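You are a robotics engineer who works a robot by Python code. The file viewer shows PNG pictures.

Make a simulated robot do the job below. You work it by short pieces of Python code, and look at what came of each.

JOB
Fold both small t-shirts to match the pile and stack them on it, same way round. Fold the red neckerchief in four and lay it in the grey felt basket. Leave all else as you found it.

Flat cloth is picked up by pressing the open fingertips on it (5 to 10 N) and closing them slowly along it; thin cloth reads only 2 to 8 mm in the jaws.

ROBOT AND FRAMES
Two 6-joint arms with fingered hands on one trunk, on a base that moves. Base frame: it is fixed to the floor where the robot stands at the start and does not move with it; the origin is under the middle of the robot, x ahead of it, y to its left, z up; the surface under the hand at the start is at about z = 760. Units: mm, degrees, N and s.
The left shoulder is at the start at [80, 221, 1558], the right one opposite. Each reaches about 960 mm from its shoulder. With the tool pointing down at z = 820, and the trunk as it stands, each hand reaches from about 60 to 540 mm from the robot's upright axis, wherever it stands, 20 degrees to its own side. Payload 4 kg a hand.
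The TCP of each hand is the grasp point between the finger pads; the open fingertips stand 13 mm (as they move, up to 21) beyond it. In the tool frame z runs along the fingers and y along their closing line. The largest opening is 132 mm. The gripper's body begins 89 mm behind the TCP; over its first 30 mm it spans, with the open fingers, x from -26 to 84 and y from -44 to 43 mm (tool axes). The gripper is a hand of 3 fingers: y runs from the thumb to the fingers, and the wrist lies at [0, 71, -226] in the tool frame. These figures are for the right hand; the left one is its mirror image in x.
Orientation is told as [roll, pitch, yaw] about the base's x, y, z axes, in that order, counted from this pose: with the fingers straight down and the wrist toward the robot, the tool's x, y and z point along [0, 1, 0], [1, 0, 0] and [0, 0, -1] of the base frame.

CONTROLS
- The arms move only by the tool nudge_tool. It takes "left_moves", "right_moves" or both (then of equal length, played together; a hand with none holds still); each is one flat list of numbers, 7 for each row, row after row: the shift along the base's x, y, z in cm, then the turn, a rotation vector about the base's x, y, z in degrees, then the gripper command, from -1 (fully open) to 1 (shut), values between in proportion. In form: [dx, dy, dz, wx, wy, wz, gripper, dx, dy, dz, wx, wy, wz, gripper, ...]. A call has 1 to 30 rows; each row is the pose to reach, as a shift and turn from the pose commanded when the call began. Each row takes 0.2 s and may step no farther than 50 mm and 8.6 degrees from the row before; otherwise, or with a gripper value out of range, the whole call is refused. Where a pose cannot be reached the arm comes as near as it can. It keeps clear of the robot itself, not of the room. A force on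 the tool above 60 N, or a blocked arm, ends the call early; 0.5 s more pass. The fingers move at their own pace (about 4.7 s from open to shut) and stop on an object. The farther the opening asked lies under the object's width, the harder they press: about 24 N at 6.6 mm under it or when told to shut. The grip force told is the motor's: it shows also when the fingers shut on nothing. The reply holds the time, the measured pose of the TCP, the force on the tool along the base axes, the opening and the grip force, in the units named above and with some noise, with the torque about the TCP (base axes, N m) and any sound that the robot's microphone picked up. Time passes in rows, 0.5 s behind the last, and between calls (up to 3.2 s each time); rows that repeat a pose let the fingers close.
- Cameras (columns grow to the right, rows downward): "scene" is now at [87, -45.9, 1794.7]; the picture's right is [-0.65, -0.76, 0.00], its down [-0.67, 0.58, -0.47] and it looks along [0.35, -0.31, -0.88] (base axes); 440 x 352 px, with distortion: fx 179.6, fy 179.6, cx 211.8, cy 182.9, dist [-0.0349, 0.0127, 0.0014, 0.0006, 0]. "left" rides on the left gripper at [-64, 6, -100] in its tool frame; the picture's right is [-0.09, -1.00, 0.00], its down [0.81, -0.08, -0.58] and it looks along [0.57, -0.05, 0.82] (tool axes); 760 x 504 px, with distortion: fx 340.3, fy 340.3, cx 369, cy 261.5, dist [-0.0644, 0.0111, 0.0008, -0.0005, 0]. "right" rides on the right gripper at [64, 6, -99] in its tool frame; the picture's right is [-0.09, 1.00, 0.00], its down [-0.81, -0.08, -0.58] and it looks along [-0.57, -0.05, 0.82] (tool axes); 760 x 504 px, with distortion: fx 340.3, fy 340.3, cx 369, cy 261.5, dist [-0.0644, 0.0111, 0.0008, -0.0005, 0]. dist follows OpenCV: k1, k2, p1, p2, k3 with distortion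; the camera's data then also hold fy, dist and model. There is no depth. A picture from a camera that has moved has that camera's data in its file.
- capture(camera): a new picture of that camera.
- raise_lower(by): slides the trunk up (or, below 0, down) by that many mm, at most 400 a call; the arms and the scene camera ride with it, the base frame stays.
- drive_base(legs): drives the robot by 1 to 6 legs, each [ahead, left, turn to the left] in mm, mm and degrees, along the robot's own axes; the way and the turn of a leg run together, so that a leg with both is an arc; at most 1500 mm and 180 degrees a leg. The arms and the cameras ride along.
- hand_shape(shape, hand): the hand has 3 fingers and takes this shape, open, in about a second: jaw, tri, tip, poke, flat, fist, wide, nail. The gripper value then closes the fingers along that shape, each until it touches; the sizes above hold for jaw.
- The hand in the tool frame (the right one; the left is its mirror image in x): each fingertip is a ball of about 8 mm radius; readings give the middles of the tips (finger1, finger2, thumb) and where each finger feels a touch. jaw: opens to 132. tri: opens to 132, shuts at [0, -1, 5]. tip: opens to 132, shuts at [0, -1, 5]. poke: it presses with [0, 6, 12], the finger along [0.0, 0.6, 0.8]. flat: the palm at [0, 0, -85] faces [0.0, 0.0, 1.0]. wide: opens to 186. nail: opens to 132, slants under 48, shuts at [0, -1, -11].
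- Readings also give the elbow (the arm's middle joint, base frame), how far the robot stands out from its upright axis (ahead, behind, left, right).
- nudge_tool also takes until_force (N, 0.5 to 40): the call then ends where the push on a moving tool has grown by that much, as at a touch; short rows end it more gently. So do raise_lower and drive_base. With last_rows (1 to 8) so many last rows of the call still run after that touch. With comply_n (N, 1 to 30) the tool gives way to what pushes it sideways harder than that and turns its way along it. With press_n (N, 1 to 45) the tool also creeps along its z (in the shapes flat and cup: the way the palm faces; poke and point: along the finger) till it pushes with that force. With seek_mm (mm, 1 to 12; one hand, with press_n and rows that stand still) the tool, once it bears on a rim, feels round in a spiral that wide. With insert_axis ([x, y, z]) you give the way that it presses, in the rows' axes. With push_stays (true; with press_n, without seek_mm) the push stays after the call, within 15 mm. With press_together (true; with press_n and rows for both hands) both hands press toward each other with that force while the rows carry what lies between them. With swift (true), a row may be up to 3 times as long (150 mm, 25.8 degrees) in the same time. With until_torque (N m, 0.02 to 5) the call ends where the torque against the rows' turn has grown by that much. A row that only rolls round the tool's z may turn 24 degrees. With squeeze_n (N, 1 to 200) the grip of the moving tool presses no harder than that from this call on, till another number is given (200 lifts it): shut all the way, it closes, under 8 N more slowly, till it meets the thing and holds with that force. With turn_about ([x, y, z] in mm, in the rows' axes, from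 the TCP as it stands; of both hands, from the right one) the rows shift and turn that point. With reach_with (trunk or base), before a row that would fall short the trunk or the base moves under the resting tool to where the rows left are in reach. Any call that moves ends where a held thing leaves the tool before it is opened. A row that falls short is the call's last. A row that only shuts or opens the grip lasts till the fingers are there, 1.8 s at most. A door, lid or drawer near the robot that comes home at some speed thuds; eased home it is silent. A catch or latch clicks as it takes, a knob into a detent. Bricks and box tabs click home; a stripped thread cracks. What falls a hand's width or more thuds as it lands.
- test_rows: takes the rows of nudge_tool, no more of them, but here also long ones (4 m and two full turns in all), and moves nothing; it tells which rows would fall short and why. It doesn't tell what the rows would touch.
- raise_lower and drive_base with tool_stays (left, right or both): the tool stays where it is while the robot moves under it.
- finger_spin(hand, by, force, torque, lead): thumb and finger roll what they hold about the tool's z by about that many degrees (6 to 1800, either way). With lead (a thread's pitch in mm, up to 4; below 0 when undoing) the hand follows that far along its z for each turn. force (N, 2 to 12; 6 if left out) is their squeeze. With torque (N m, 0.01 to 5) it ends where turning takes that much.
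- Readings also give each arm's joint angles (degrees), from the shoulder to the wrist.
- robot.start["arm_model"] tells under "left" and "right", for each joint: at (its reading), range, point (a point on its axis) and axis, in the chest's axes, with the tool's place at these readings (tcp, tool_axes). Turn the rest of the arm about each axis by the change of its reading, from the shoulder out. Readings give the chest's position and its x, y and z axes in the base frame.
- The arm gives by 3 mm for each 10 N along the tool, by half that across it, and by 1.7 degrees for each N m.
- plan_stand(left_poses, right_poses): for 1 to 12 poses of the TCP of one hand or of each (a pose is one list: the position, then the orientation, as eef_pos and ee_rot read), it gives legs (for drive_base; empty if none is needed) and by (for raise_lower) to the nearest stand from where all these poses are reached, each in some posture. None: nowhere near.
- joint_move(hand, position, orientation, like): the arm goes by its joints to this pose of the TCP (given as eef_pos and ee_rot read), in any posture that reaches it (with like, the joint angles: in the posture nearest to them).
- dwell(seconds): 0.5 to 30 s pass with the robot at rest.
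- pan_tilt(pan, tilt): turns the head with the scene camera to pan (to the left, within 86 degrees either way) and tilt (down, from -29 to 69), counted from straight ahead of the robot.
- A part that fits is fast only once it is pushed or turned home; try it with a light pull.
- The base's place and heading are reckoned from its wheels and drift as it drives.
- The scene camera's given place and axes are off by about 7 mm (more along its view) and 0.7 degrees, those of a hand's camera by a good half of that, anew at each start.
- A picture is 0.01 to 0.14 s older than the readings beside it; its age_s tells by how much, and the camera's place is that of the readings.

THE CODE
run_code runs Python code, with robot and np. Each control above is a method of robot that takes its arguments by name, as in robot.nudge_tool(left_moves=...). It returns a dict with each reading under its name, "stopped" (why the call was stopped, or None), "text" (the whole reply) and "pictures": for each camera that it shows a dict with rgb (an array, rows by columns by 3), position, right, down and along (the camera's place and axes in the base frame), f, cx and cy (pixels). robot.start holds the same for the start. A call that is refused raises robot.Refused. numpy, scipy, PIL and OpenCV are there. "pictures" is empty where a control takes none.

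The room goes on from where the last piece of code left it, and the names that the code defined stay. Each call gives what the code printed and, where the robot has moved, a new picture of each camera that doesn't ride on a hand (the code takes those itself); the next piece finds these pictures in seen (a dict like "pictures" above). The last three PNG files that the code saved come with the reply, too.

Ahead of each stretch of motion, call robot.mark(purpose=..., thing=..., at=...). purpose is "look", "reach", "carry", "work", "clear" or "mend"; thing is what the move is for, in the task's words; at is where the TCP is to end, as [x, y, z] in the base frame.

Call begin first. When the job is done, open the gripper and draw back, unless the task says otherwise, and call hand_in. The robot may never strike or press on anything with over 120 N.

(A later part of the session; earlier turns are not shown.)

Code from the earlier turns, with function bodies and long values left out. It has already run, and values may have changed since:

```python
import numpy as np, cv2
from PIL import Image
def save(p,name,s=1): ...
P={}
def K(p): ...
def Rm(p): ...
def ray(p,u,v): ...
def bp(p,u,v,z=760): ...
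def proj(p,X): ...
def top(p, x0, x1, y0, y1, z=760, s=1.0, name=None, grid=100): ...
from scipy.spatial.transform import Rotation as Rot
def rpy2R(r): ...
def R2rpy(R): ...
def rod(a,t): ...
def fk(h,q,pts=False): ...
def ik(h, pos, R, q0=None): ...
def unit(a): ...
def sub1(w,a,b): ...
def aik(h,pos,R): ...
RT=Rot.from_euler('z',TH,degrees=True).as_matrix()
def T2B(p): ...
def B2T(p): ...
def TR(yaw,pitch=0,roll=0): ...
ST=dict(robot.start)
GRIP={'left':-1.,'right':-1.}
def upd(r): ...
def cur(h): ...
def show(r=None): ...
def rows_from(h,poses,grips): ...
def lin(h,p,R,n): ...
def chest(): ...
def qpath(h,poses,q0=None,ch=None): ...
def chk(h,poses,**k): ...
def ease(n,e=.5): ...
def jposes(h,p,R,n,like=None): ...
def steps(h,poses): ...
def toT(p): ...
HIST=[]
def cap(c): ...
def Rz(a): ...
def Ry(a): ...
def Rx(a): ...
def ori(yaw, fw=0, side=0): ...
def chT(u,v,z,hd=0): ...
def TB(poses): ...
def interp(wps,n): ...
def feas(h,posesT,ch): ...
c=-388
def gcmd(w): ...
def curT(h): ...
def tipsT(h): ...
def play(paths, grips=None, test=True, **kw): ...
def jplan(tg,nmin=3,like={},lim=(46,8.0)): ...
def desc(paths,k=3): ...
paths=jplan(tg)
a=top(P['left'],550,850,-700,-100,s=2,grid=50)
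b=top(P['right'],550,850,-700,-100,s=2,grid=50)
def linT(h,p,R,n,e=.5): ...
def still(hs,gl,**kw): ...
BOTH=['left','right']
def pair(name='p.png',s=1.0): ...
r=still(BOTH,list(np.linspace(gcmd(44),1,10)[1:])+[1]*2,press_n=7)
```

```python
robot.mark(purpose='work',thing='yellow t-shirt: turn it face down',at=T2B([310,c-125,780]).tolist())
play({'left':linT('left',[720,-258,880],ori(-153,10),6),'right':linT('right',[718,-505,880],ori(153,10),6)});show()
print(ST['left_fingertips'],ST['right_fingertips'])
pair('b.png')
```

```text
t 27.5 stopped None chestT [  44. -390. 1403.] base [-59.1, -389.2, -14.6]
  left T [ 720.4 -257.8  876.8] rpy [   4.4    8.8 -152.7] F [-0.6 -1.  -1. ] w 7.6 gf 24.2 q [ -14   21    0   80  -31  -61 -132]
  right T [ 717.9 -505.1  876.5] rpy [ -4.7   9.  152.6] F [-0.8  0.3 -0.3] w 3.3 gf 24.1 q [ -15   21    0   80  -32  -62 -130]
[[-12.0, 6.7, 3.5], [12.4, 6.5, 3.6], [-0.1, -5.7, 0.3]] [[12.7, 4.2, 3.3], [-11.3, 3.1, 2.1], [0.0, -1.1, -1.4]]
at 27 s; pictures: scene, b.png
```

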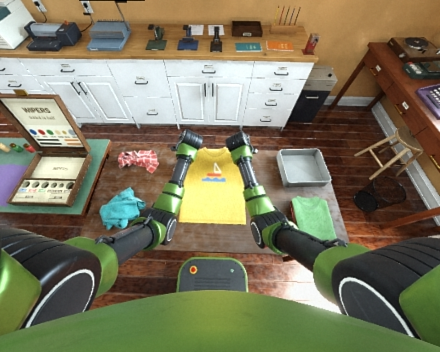

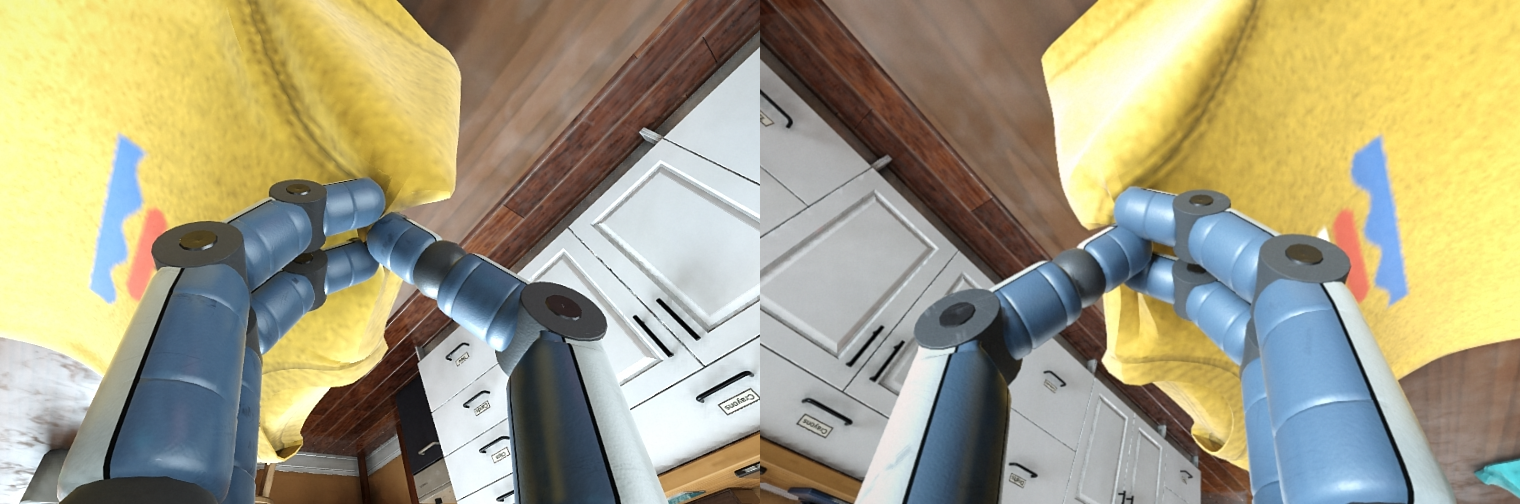

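```python
from scipy.interpolate import PchipInterpolator, CubicSpline
def splineT(h,wps,n,e=.5,tk=None):
    # wps: list of (pos, (yaw,fw,side)) in table axes, starting from the current pose
    p0,R0_=curT(h); ps=np.array([p0]+[w[0] for w in wps],float); Rs=[R0_]+[ori(*w[1]) if not isinstance(w[1],np.ndarray) else w[1] for w in wps]
    rv=np.array([Rot.from_matrix(R@Rs[len(Rs)//2].T).as_rotvec() for R in Rs])
    if tk is None:
        d=np.sqrt(np.linalg.norm(np.diff(ps,axis=0),axis=1)**2+(330*np.linalg.norm(np.diff(rv,axis=0),axis=1))**2); tk=np.r_[0,np.cumsum(d)]
    tk=np.array(tk,float)/tk[-1]
    f=PchipInterpolator(tk,np.c_[ps,rv]); X=f(ease(n,e))
    return TB([(x[:3],Rot.from_rotvec(x[3:]).as_matrix()@Rs[len(Rs)//2]) for x in X])
c=-381
def sym(wps,cc=None):
    cc=c if cc is None else cc
    return {'left':[([p[0],cc+p[1],p[2]],(-o[0],o[1] if len(o)>1 else 0,-(o[2] if len(o)>2 else 0))) for p,o in wps],
            'right':[([p[0],cc-p[1],p[2]],(o[0],o[1] if len(o)>1 else 0,(o[2] if len(o)>2 else 0))) for p,o in wps]}
def mk(W,n,**k):
    paths={h:splineT(h,W[h],n,**k) for h in W}
    for h in paths: chk(h,paths[h]); print('  steps',np.round(steps(h,paths[h]),1))
    return paths
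paths=mk(sym([([725,124,1050],(158,26)),([750,124,1205],(165,42))]),14)
play(paths);show()
pair('b.png');save(cap('scene'),'s.png',3)
```

```text
left min margin 18 max step 4 end q [ -14.   26.    0.  115.  -26.  -64. -154.]
  steps [29.3  3.1]
right min margin 20 max step 4 end q [ -16.   27.    0.  115.  -28.  -64. -152.]
  steps [29.4  3. ]
STOPPED stopped in row 13 (right hand): the held thing left the tool; the commanded pose is now the measured one
t 30.3 stopped stopped in row 13 (right hand): the held thing left the tool; the commanded pose is now the measured one chestT [  44. -390. 1403.] base [-59.1, -389.2, -14.6]
  left T [ 742.8 -256.1 1174.6] rpy [  12.7   36.8 -159.1] F [-1.3 -0.6 -3. ] w 7.6 gf 24.1 q [ -14   24    0  115  -27  -65 -152]
  right T [ 744.1 -505.3 1174.5] rpy [-12.6  36.6 159.1] F [-1.6 -2.8 -1. ] w 0.0 gf 15.5 q [ -16   25    0  114  -30  -66 -150]
at 32 s; pictures: scene, b.png, s.png
```

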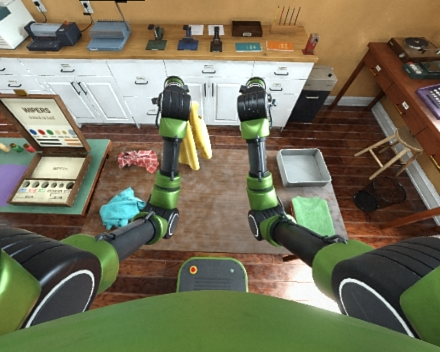

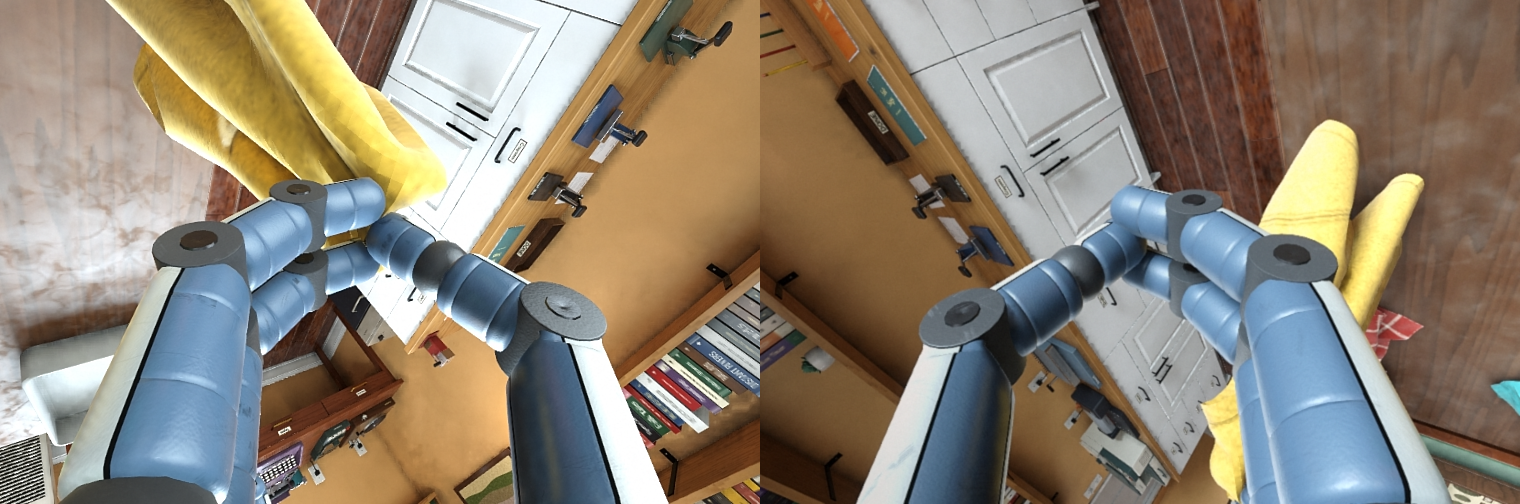

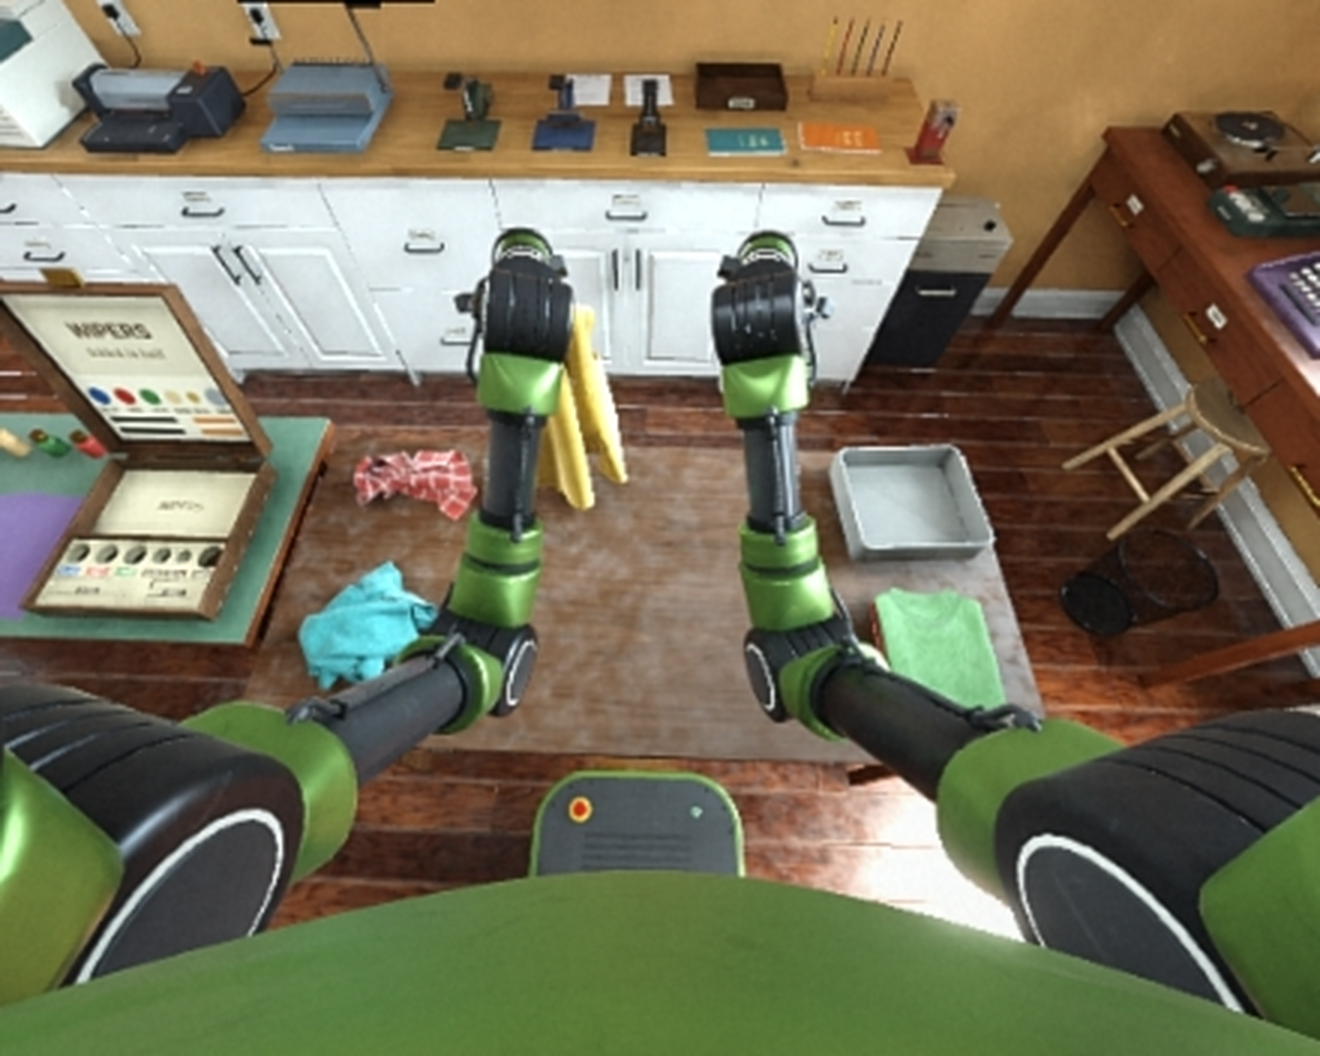

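```python
def jtest(h,p,R,ch=None):
    cc,Rc=ch or chest(); return [(q.round().astype(int).tolist(),round(mg)) for q,mg in aik(h,Rc.T@(T2B(p)-cc),Rc.T@RT@R)]
for yaw,fw,side in [(180,0,40),(180,20,45),(165,20,50),(180,30,60),(150,20,60)]:
    print(yaw,fw,side,jtest('right',[680,-500,1040],ori(yaw,fw,side)))
save(P['left'],'l.png',2)
Image.fromarray(P['right']['rgb'][80:504,400:760]).resize((1080,1272),Image.LANCZOS).save('r.png')
```

```text
180 0 40 [([4, 22, 0, 98, 33, -77, -163], 9), ([4, 22, 0, 98, -147, 77, 17], 17)]
180 20 45 [([3, 10, 0, 110, 29, -55, -158], 14), ([3, 10, 0, 110, -151, 55, 22], 13)]
165 20 50 [([3, 10, 0, 109, 22, -60, -138], 34), ([3, 10, 0, 109, -158, 60, 42], 6)]
180 30 60 [([4, 3, 0, 109, 37, -38, -153], 19), ([4, 3, 0, 109, -143, 38, 27], 21)]
150 20 60 [([5, 11, 0, 107, 24, -65, -121], 40), ([5, 11, 0, 107, -156, 65, 59], 8)]
at 32 s; pictures: l.png, r.png
```

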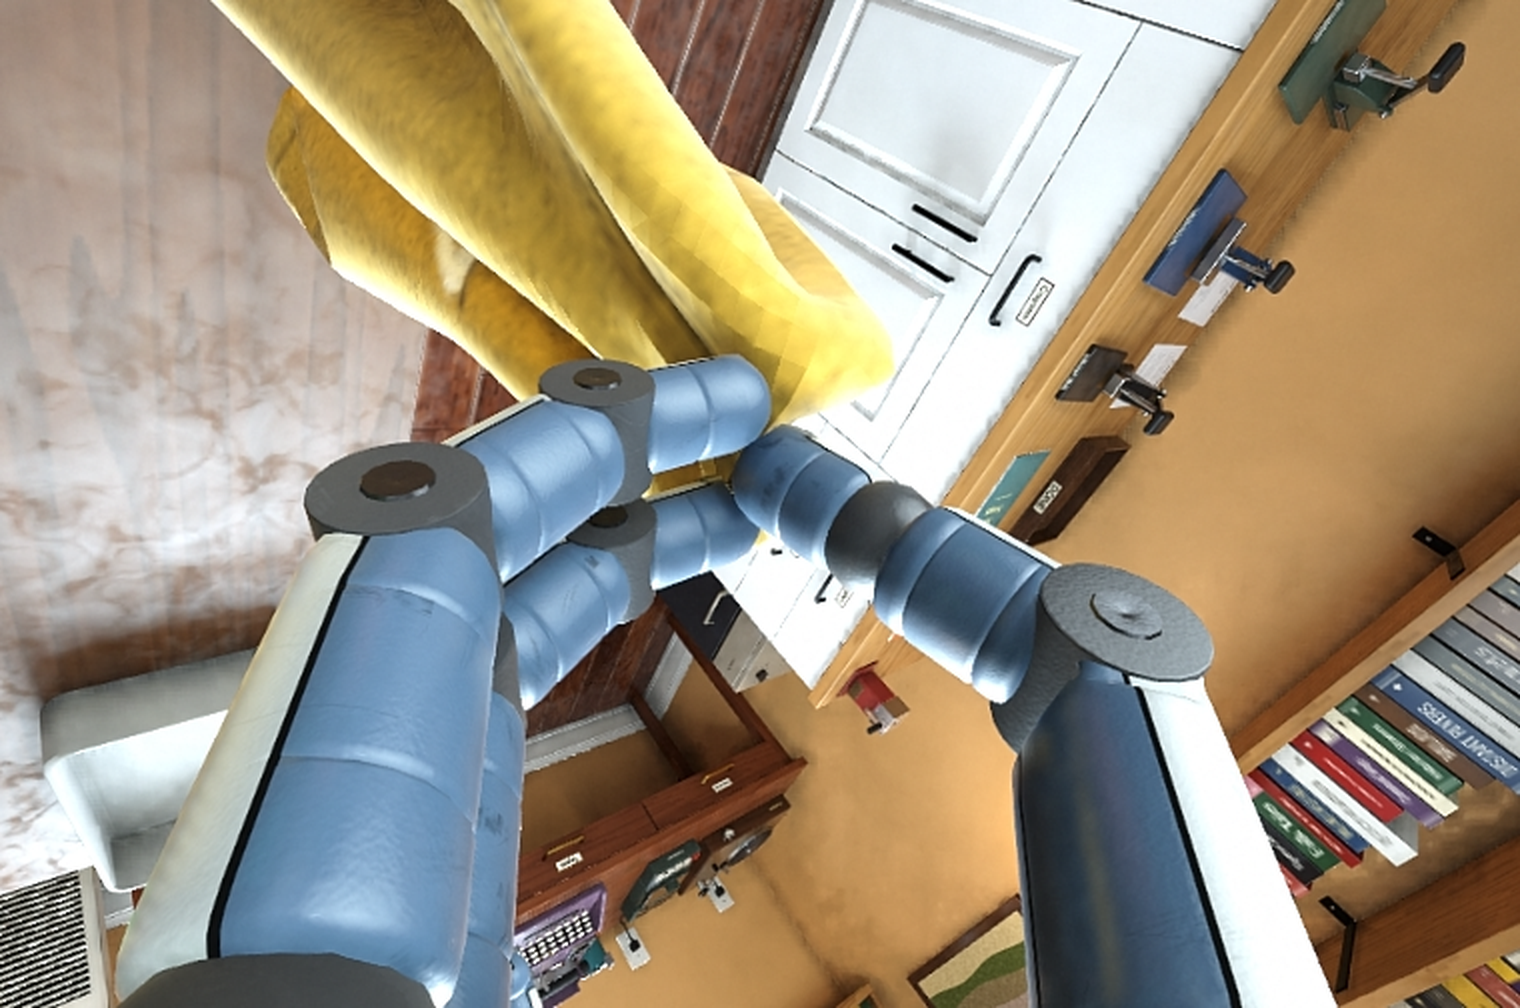

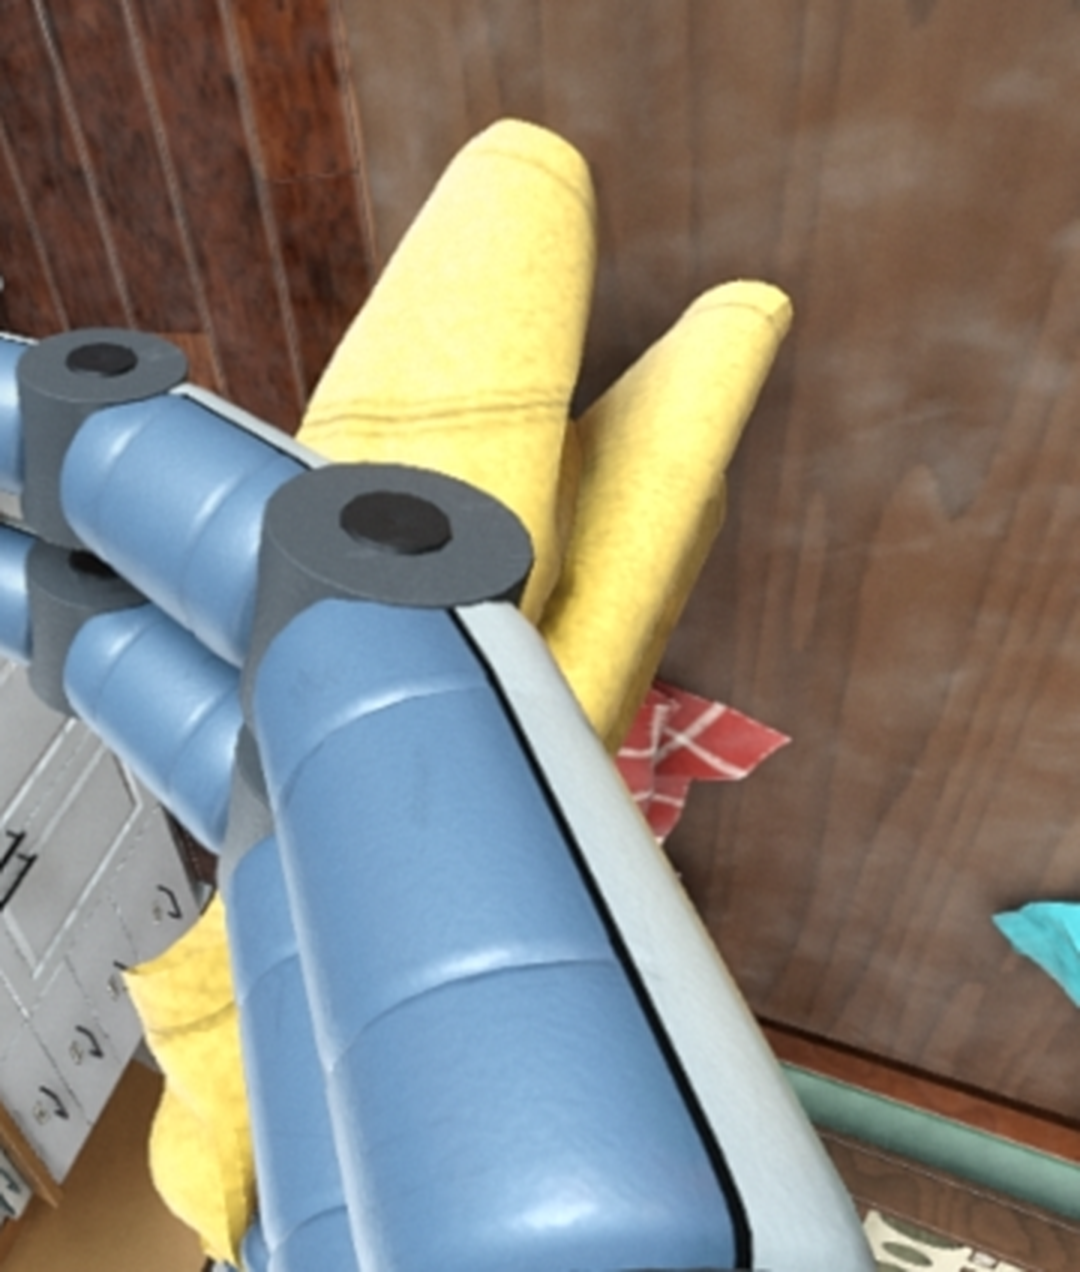

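```python
robot.mark(purpose='mend',thing='yellow t-shirt, loose shoulder',at=T2B([760,-330,920]).tolist())
paths=jplan({'right':([730,-500,985],ori(168,15,35))},nmin=7);desc(paths)
play(paths,{'right':gcmd(100)});show()
Pa={k:cap(k) for k in P}
save(P['right'],'r.png',2);save(P['scene'],'s.png',3)
```

```text
right 7 [[748, -504, 1152], [747, -499, 1050], [730, -500, 985], [730, -500, 985]]
t 33.9 stopped None chestT [  44. -390. 1403.] base [-59.1, -389.2, -14.6]
  left T [ 742.8 -256.6 1174.7] rpy [  12.8   36.9 -159.1] F [-1.  -0.7 -3.1] w 7.3 gf 23.9 q [ -14   24    0  115  -27  -65 -152]
  right T [ 729.8 -500.3  985.4] rpy [-37.5   5.1 161.4] F [ 0.5 -0.9 -0.1] w 100.0 gf 0.0 q [  -1   18    0   96   14  -58 -149]
at 34 s; pictures: scene, r.png, s.png
```

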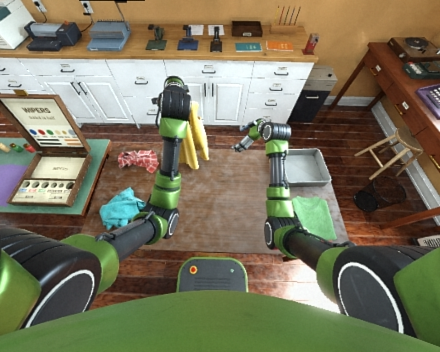

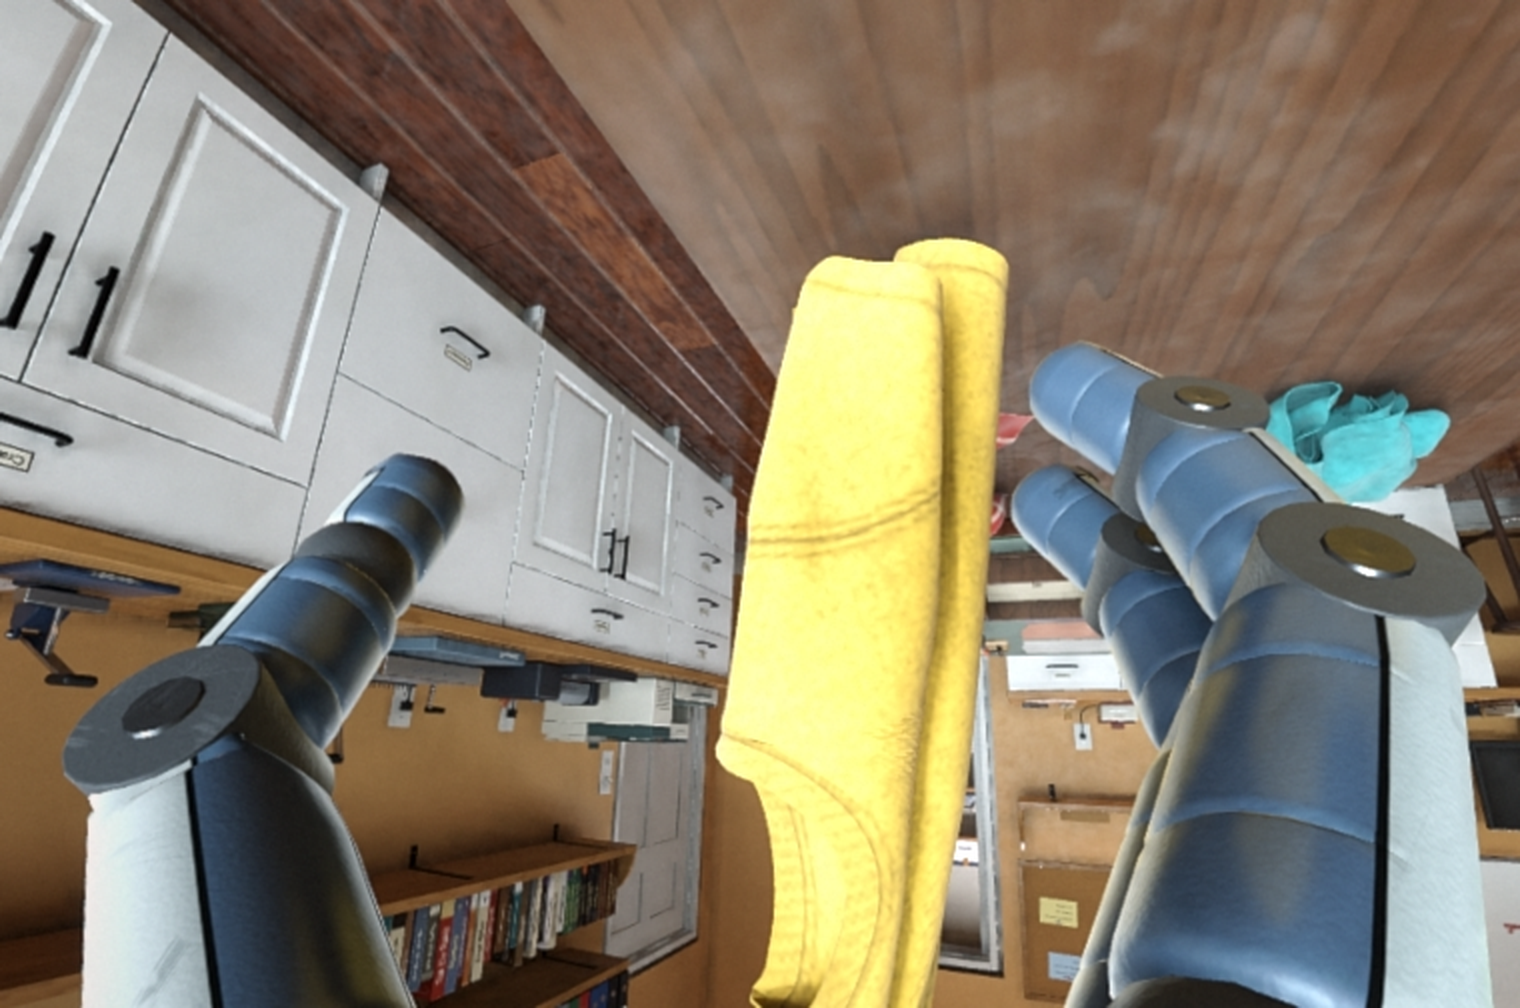

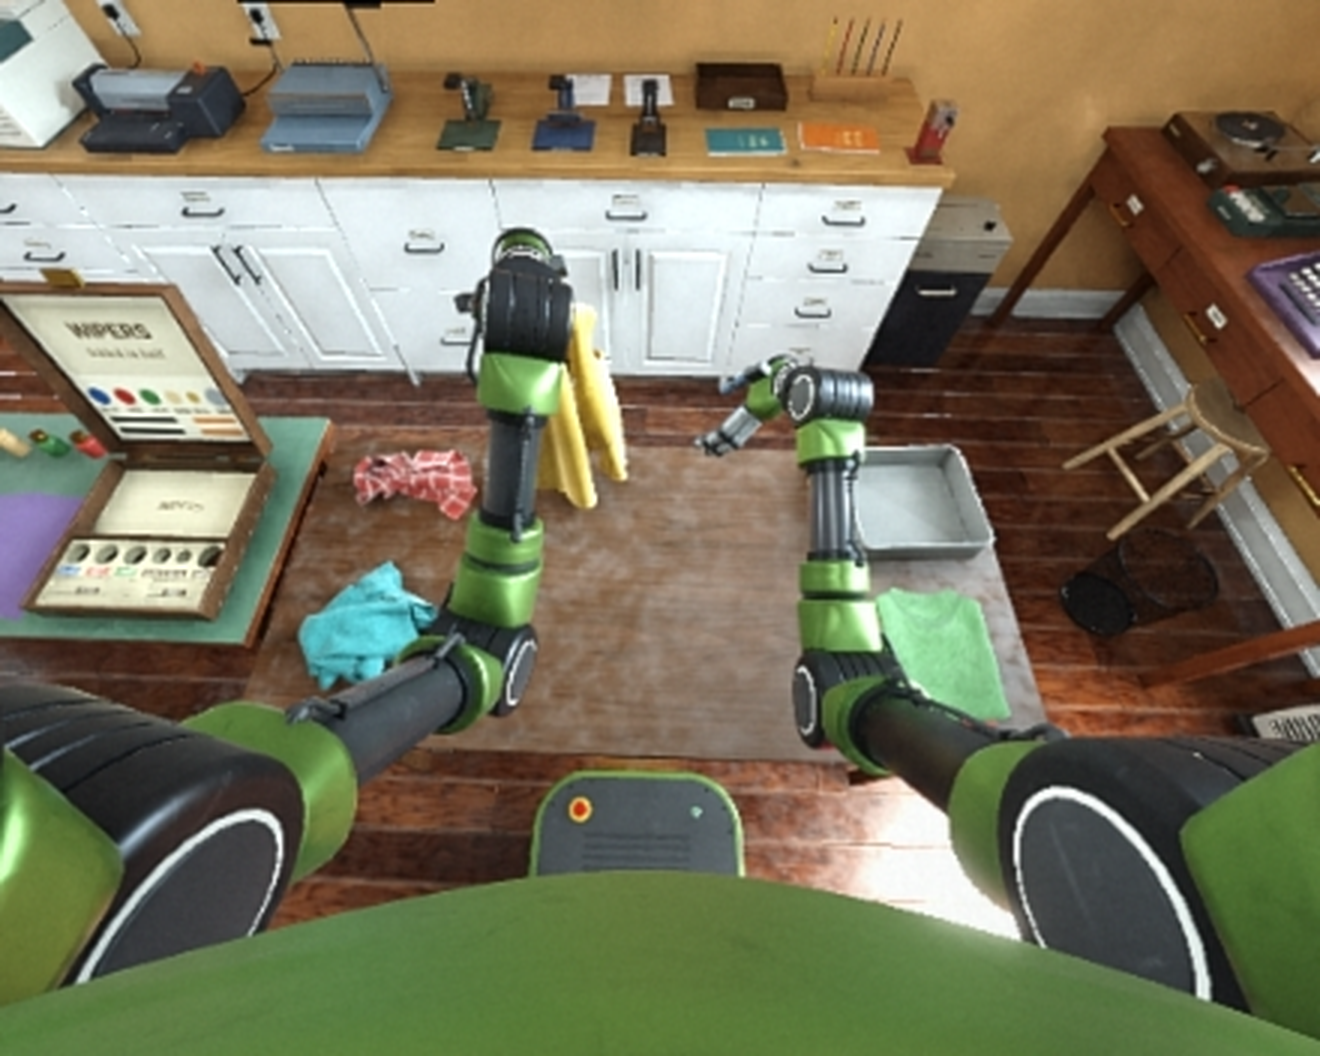

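```python
def tri(*obs):
    A=np.zeros((3,3));b=np.zeros(3);rs=[]
    for p,u,v in obs:
        d=unit(ray(p,u,v));o=np.array(p['position']);M=np.eye(3)-np.outer(d,d);A+=M;b+=M@o;rs.append((o,d))
    X=np.linalg.solve(A,b); return X.round(1),[round(float(np.linalg.norm(np.cross(X-o,d))),1) for o,d in rs]
rs=[p for k,t,p in HIST if k=='right']; pA,pB=rs[-2],rs[-1]
print(pA['position'],pB['position'])
print('seam edge',tri((pA,501,221.7),(pB,374,272.5)))
print('collar',tri((pA,441.7,402.7),(pB,360,377.5)))
print('seam inner',tri((pA,590,215),(pB,470,248.5)))
print('sleeve tip',tri((pA,568,120),(pB,415,129),(P['scene'],625/3,480/3)))
print('hem',tri((pA,650,174),(pB,475,120),(P['scene'],585/3,506/3)))
```

```text
[ 663.03543537 -565.60504015 1237.6       ] [ 685.1007277  -603.79683081 1024.6       ]
seam edge (array([ 796.9, -358. ,  953.3]), [9.5, 9.5])
collar (array([ 921.1,  -68.1, 1043.2]), [4.8, 4.8])
seam inner (array([ 718. , -364.6,  943. ]), [8.2, 8.2])
sleeve tip (array([ 752.6, -378.6,  811. ]), [32.0, 21.7, 24.2])
hem (array([ 698.9, -296.1,  767.2]), [9.7, 8.7, 4.7])
at 34 s; pictures: none, as the robot has not moved
```

```python
Pb={k:cap(k) for k in P}
d=np.abs(Pb['right']['rgb'].astype(int)-Pa['right']['rgb']).sum(2)
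Image.fromarray(np.hstack([Pb['right']['rgb'],np.repeat(np.clip(d,0,255)[...,None],3,2).astype(np.uint8)])).save('a.png')
def crop(p,x0,y0,x1,y1,s,name,step=20):
    im=np.array(Image.fromarray(p['rgb'][y0:y1,x0:x1]).resize(((x1-x0)*s,(y1-y0)*s),Image.LANCZOS))
    for x in range(-(-x0//step)*step,x1,step):
        c_=int((x-x0+.5)*s); cv2.line(im,(c_,0),(c_,8),(255,0,255),1); cv2.putText(im,str(x),(c_-12,20),0,.4,(255,0,255),1)
    for y in range(-(-y0//step)*step,y1,step):
        r_=int((y-y0+.5)*s); cv2.line(im,(0,r_),(8,r_),(255,0,255),1); cv2.putText(im,str(y),(10,r_+4),0,.4,(255,0,255),1)
    if name: Image.fromarray(im).save(name)
    return im
crop(Pb['scene'],160,80,250,180,10,'s.png',10);
crop(Pb['left'],100,0,460,280,4,'l.png');
```

```text
at 34 s; pictures: a.png, s.png, l.png
```

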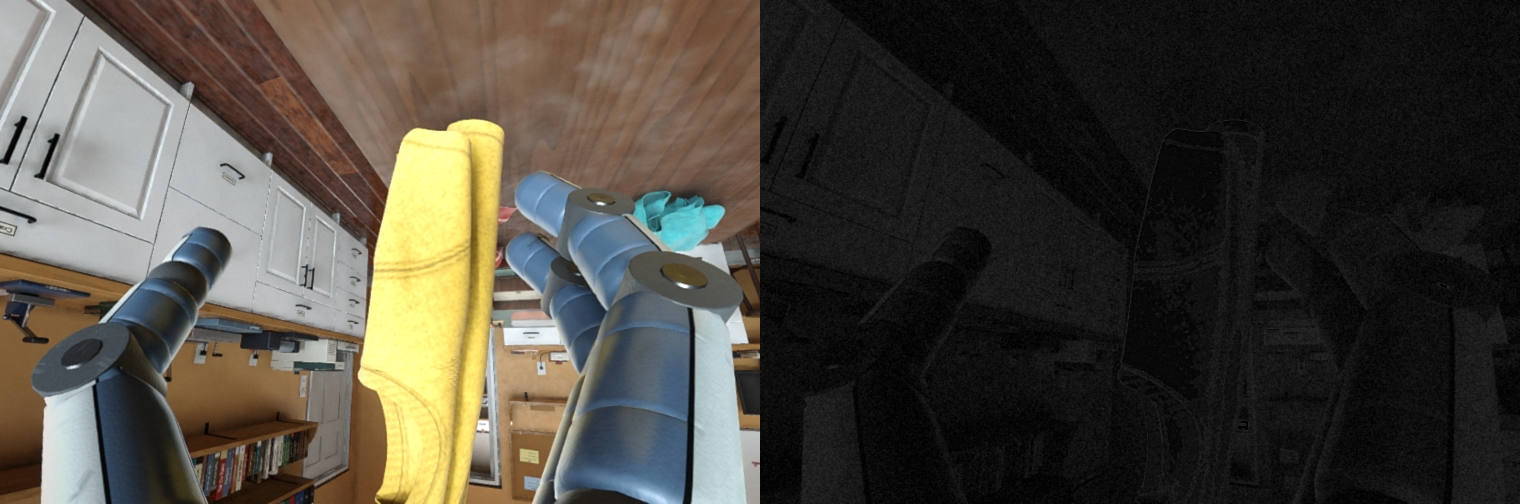

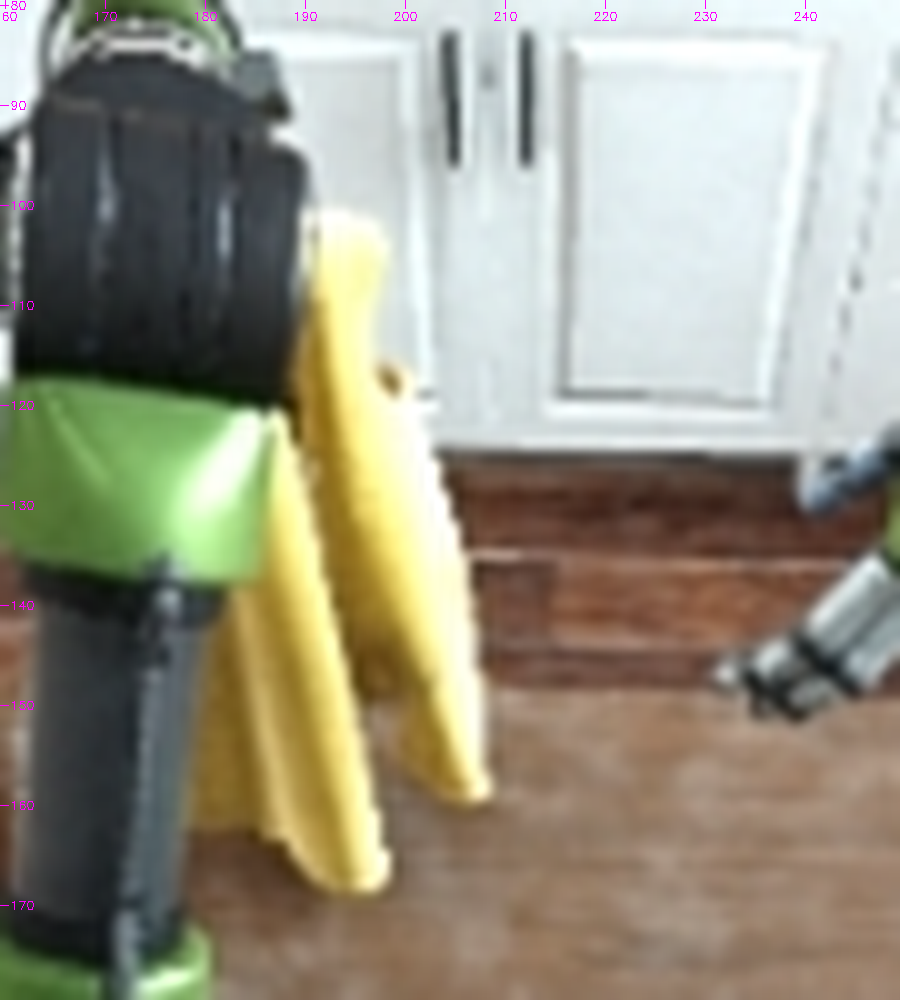

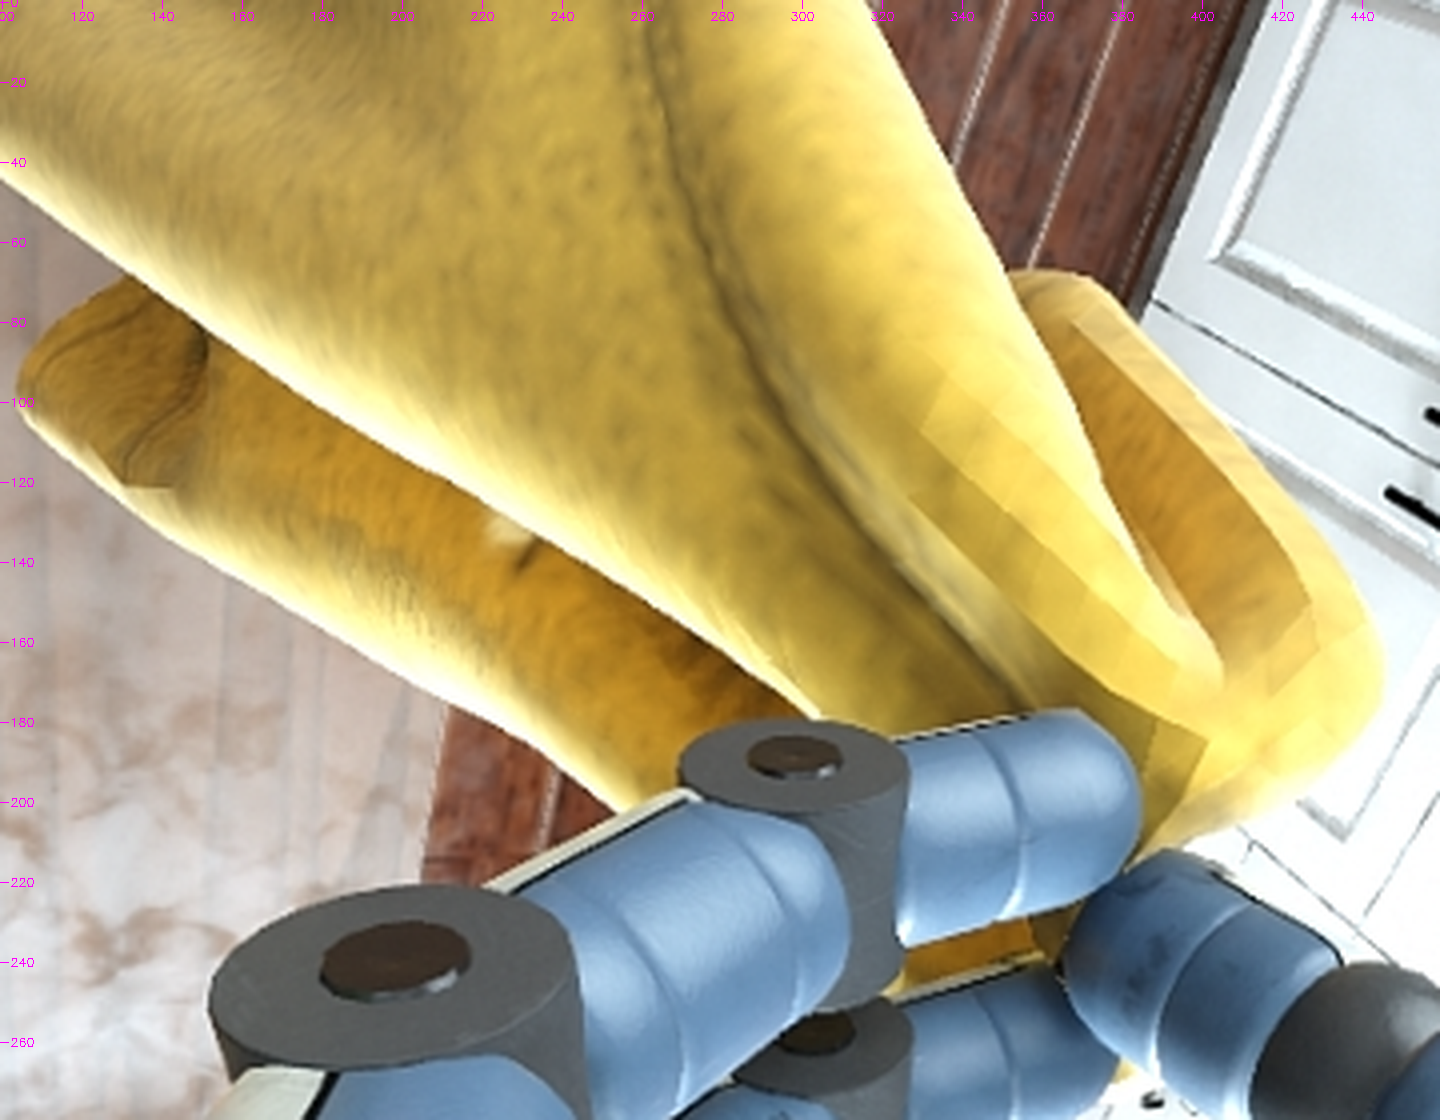

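```python
pr,ps_,pl_=Pb['right'],Pb['scene'],Pb['left']
print('collar',tri((pr,360,377.5),(ps_,198.5,116)))
print('sleeve tip',tri((pr,440,130),(ps_,207.5,158.5),(pl_,105,97)))
print('hem',tri((pr,475,120),(ps_,195,168.5)))
for nm,uv in [('edge',(374,272.5)),('mid',(420,270)),('inner',(470,248.5))]:
    d=unit(ray(pr,*uv))
    print(nm,[(t,(pr['position']+d*t).round().astype(int).tolist(),proj(ps_,(pr['position']+d*t)[None])[0].round(1).tolist()) for t in (240,260,280,300,320,340)])
print('left tcp in scene',proj(ps_,tipsT('right')))
```

```text
collar (array([ 814.3, -324.4, 1037.7]), [4.3, 4.3])
sleeve tip (array([ 722.4, -353.5,  821.9]), [8.4, 12.5, 16.7])
hem (array([ 700.5, -290.8,  768.7]), [4.3, 4.3])
edge [(240, [774, -390, 961], [212.0, 134.7]), (260, [781, -372, 956], [208.5, 134.3]), (280, [789, -354, 951], [205.0, 133.9]), (300, [796, -336, 946], [201.6, 133.6]), (320, [803, -319, 940], [198.3, 133.2]), (340, [811, -301, 935], [195.0, 132.9])]
mid [(240, [743, -380, 959], [210.0, 139.6]), (260, [748, -362, 954], [206.3, 139.6]), (280, [753, -343, 948], [202.6, 139.6]), (300, [758, -324, 943], [199.0, 139.6]), (320, [762, -306, 938], [195.5, 139.6]), (340, [767, -287, 932], [192.0, 139.6])]
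inner [(240, [709, -378, 946], [209.6, 146.9]), (260, [711, -359, 940], [205.8, 147.4]), (280, [712, -341, 933], [202.1, 147.9]), (300, [714, -322, 927], [198.4, 148.4]), (320, [716, -303, 920], [194.8, 148.9]), (340, [718, -284, 914], [191.2, 149.5])]
left tcp in scene [[232.85675902 149.60393149]
 [229.22005068 146.67511789]
 [237.9281661  128.9568344 ]]
at 34 s; pictures: none, as the robot has not moved
```

```python
pL,RL=curT('left')
for a in [-30,-45,-60,-75]:
    print(a,jtest('left',[690,-260,1215],Rz(a)@RL))
def oz(z,y):
    z=unit(z);y=np.array(y,float);y=unit(y-z*(y@z));return np.array([np.cross(y,z),y,z]).T
for az in [90,105,120,135]:
    z=[np.cos(np.radians(az))*.85,np.sin(np.radians(az))*.85,-.5]; y=[-np.sin(np.radians(az)),np.cos(np.radians(az)),0]
    print(az,jtest('right',[650,-350,990],oz(z,y)))
```

```text
-30 [([-2, 24, 0, 125, 18, -73, -179], -7), ([-2, 24, 0, 125, -162, 73, 1], 2)]
-45 [([4, 26, 0, 120, 39, -76, 170], 2), ([4, 26, 0, 120, -141, 76, -10], 23)]
-60 [([8, 31, 0, 112, 56, -81, 159], 13), ([8, 31, 0, 112, -124, 81, -21], 34)]
-75 [([10, 36, 0, 102, 70, -89, 150], 22), ([10, 36, 0, 102, -110, 89, -30], 26)]
90 [([-8, 14, 0, 92, 45, -53, -158], 14), ([-8, 14, 0, 92, -135, 53, 22], 29)]
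105 [([-6, 22, 0, 81, 57, -64, -173], -1), ([-6, 22, 0, 81, -123, 64, 7], 41)]
120 [([-5, 31, 0, 66, 64, -75, 174], -2), ([-5, 31, 0, 66, -116, 75, -6], 40)]
135 [([-7, 42, 0, 46, 67, -84, 160], 12), ([-7, 42, 0, 46, -113, 84, -20], 31)]
at 34 s; pictures: none, as the robot has not moved
```

```python
def qA(h,p,R,ch,q0):
    cc,Rc=ch; so=aik(h,Rc.T@(T2B(p)-cc),Rc.T@RT@R)
    if not so: return None,-99
    q,mg=[s for s in so if s[0][5]<0][0] if any(s[0][5]<0 for s in so) else so[0]
    if q[6]>60: mg=-50
    return q,mg
res=[]
for cz in [1403,1550]:
  ch=chT(40,-390,cz)
  for lu in [480,540,600,660]:
    for lv in [-250,-300,-350]:
      for a in [-15,-25,-35,-45,-55]:
        pl=np.array([lu,lv,1215.]);ql,ml=qA('left',pl,Rz(a)@RL,ch,None)
        if ml<3: continue
        pr_=pl+Rz(a)@np.array([30,-88,-215.])
        for el in [0,20,40]:
          for az in range(150,85,-5):
            z=[np.cos(np.radians(az))*np.cos(np.radians(el)),np.sin(np.radians(az))*np.cos(np.radians(el)),-np.sin(np.radians(el))]; y=[-np.sin(np.radians(az)),np.cos(np.radians(az)),0]
            qr,mr=qA('right',pr_,oz(z,y),ch,None)
            if mr>=3: res.append((180+a-az,cz,lu,lv,a,el,az,ql.round().astype(int).tolist(),qr.round().astype(int).tolist()));break
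res.sort()
for r in res[:12]:print(r)
print([r for r in res if r[1]==1403][:6])
```

```text
(55, 1403, 600, -350, -25, 40, 100, [-22, 16, 0, 139, -8, -78, -166], [2, 10, 0, 104, 47, -75, -169])
(60, 1403, 600, -250, -15, 40, 105, [-10, 13, 0, 144, -6, -80, -167], [-10, 16, 0, 96, 44, -69, -166])
(60, 1403, 660, -350, -25, 40, 95, [-18, 22, 0, 129, -4, -73, -167], [1, 16, 0, 95, 44, -69, -167])
(65, 1403, 600, -350, -25, 20, 90, [-22, 16, 0, 139, -8, -78, -166], [6, 3, 0, 100, 64, -61, -168])
(65, 1403, 600, -300, -15, 40, 100, [-19, 15, 0, 141, -15, -79, -163], [-4, 13, 0, 100, 44, -70, -165])
(65, 1403, 600, -250, -15, 20, 100, [-10, 13, 0, 144, -6, -80, -167], [-6, 12, 0, 90, 64, -59, -169])
(65, 1403, 660, -300, -15, 40, 100, [-16, 20, 0, 131, -12, -74, -164], [-4, 21, 0, 88, 45, -67, -168])
(65, 1403, 660, -250, -15, 40, 100, [-8, 19, 0, 133, -4, -75, -167], [-9, 22, 0, 86, 42, -63, -164])
(70, 1403, 600, -350, -15, 40, 95, [-28, 17, 0, 138, -24, -79, -159], [1, 10, 0, 104, 44, -71, -165])
(70, 1403, 600, -300, -15, 20, 95, [-19, 15, 0, 141, -15, -79, -163], [0, 8, 0, 94, 64, -60, -168])
(70, 1403, 660, -350, -15, 40, 95, [-24, 22, 0, 128, -20, -74, -160], [1, 19, 0, 91, 45, -68, -168])
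(70, 1403, 660, -250, -15, 20, 95, [-8, 19, 0, 133, -4, -75, -167], [-6, 18, 0, 81, 63, -53, -169])
[(55, 1403, 600, -350, -25, 40, 100, [-22, 16, 0, 139, -8, -78, -166], [2, 10, 0, 104, 47, -75, -169]), (60, 1403, 600, -250, -15, 40, 105, [-10, 13, 0, 144, -6, -80, -167], [-10, 16, 0, 96, 44, -69, -166]), (60, 1403, 660, -350, -25, 40, 95, [-18, 22, 0, 129, -4, -73, -167], [1, 16, 0, 95, 44, -69, -167]), (65, 1403, 600, -350, -25, 20, 90, [-22, 16, 0, 139, -8, -78, -166], [6, 3, 0, 100, 64, -61, -168]), (65, 1403, 600, -300, -15, 40, 100, [-19, 15, 0, 141, -15, -79, -163], [-4, 13, 0, 100, 44, -70, -165]), (65, 1403, 600, -250, -15, 20, 100, [-10, 13, 0, 144, -6, -80, -167], [-6, 12, 0, 90, 64, -59, -169])]
at 34 s; pictures: none, as the robot has not moved
```

```python
res=[]
ch=chT(40,-390,1403); ch2=chT(40,-390,1520)
print(RL.round(2))
for cz,chh in [(1403,ch),(1520,ch2)]:
  for lu in [560,620,680]:
    for lv in [-260,-330]:
      for fw in [0,15,30,45]:
        for sd in [-15,0,15,30]:
          best=None
          for a in range(-15,-100,-5):
            R=Rz(a)@ori(-165,fw,sd)
            ql,ml=qA('left',np.array([lu,lv,1200.]),R,chh,None)
            if ml>=3: best=(a,ql.round().astype(int).tolist())
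          if best: res.append((best[0],cz,lu,lv,fw,sd,best[1]))
res.sort()
for r in res[:8]:print(r)
for r in [r for r in res if r[1]==1403][:10]:print(r)
for r in [r for r in res if r[1]==1403 and r[5]==0][:5]:print(r)
```

```text
[[ 0.22 -0.75  0.63]
 [-0.96 -0.29  0.  ]
 [ 0.18 -0.6  -0.78]]
(-40, 1403, 560, -330, 15, -15, [-9, 29, 0, 130, 25, -108, -168])
(-40, 1403, 560, -330, 30, -15, [-6, 19, 0, 138, 27, -92, -167])
(-35, 1403, 560, -260, 15, -15, [1, 28, 0, 133, 29, -110, -169])
(-35, 1403, 560, -260, 30, -15, [5, 18, 0, 140, 32, -94, -169])
(-35, 1403, 620, -330, 15, -15, [-9, 33, 0, 120, 21, -102, -168])
(-35, 1403, 620, -330, 30, -15, [-7, 23, 0, 129, 22, -87, -167])
(-35, 1403, 620, -330, 45, -15, [-6, 13, 0, 134, 23, -67, -167])
(-30, 1403, 620, -260, 30, -15, [2, 22, 0, 131, 26, -89, -168])
(-40, 1403, 560, -330, 15, -15, [-9, 29, 0, 130, 25, -108, -168])
(-40, 1403, 560, -330, 30, -15, [-6, 19, 0, 138, 27, -92, -167])
(-35, 1403, 560, -260, 15, -15, [1, 28, 0, 133, 29, -110, -169])
(-35, 1403, 560, -260, 30, -15, [5, 18, 0, 140, 32, -94, -169])
(-35, 1403, 620, -330, 15, -15, [-9, 33, 0, 120, 21, -102, -168])
(-35, 1403, 620, -330, 30, -15, [-7, 23, 0, 129, 22, -87, -167])
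(-35, 1403, 620, -330, 45, -15, [-6, 13, 0, 134, 23, -67, -167])
(-30, 1403, 620, -260, 30, -15, [2, 22, 0, 131, 26, -89, -168])
(-30, 1403, 680, -330, 15, -15, [-9, 38, 0, 110, 16, -96, -168])
(-30, 1403, 680, -330, 30, -15, [-7, 28, 0, 119, 17, -82, -166])
(-25, 1403, 620, -330, 45, 0, [-17, 10, 0, 138, -1, -64, -169])
(-20, 1403, 560, -330, 30, 0, [-24, 16, 0, 143, -13, -91, -167])
(-20, 1403, 620, -330, 30, 0, [-20, 21, 0, 133, -9, -86, -168])
(-20, 1403, 680, -330, 30, 0, [-17, 27, 0, 122, -7, -80, -168])
(-20, 1403, 680, -330, 45, 0, [-17, 17, 0, 127, -7, -60, -165])
at 34 s; pictures: none, as the robot has not moved
```

```python
def oaz(az,el,h='right'):
    z=[np.cos(np.radians(az))*np.cos(np.radians(el)),np.sin(np.radians(az))*np.cos(np.radians(el)),-np.sin(np.radians(el))]; y=np.array([-np.sin(np.radians(az)),np.cos(np.radians(az)),0])
    return oz(z,y if h=='right' else -y)
W={'left':[([610,-325,1250],Rz(-35)@ori(-165,32,-15))],'right':[([615,-545,1065],oaz(90,42))]}
paths=mk(W,12,e=1)
play(paths);show()
upd(robot.dwell(seconds=1))
Pb={k:cap(k) for k in P}
save(P['right'],'r.png',2);crop(Pb['scene'],160,80,290,220,8,'s.png',10);
```

```text
left min margin 7 max step 6 end q [  -6.   29.    0.  132.   23.  -93. -164.]
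  steps [20.7  5. ]
right min margin 9 max step 4 end q [  14.   15.    0.  110.   45.  -84. -163.]
  steps [18.2  2.8]
t 36.9 stopped None chestT [  44. -391. 1403.] base [-59.1, -389.2, -14.6]
  left T [ 610.  -325.1 1250.3] rpy [ 24.8  25.3 169.8] F [ 0.   0.2 -3.1] w 7.3 gf 24.3 q [  -6   29    0  133   23  -94 -164]
  right T [ 615.4 -545.3 1064.7] rpy [-4.81e+01 -1.00e-01  1.80e+02] F [ 2.3  1.2 -0.7] w 99.7 gf 0.0 q [  14   15    0  110   45  -84 -162]
at 38 s; pictures: scene, r.png, s.png
```

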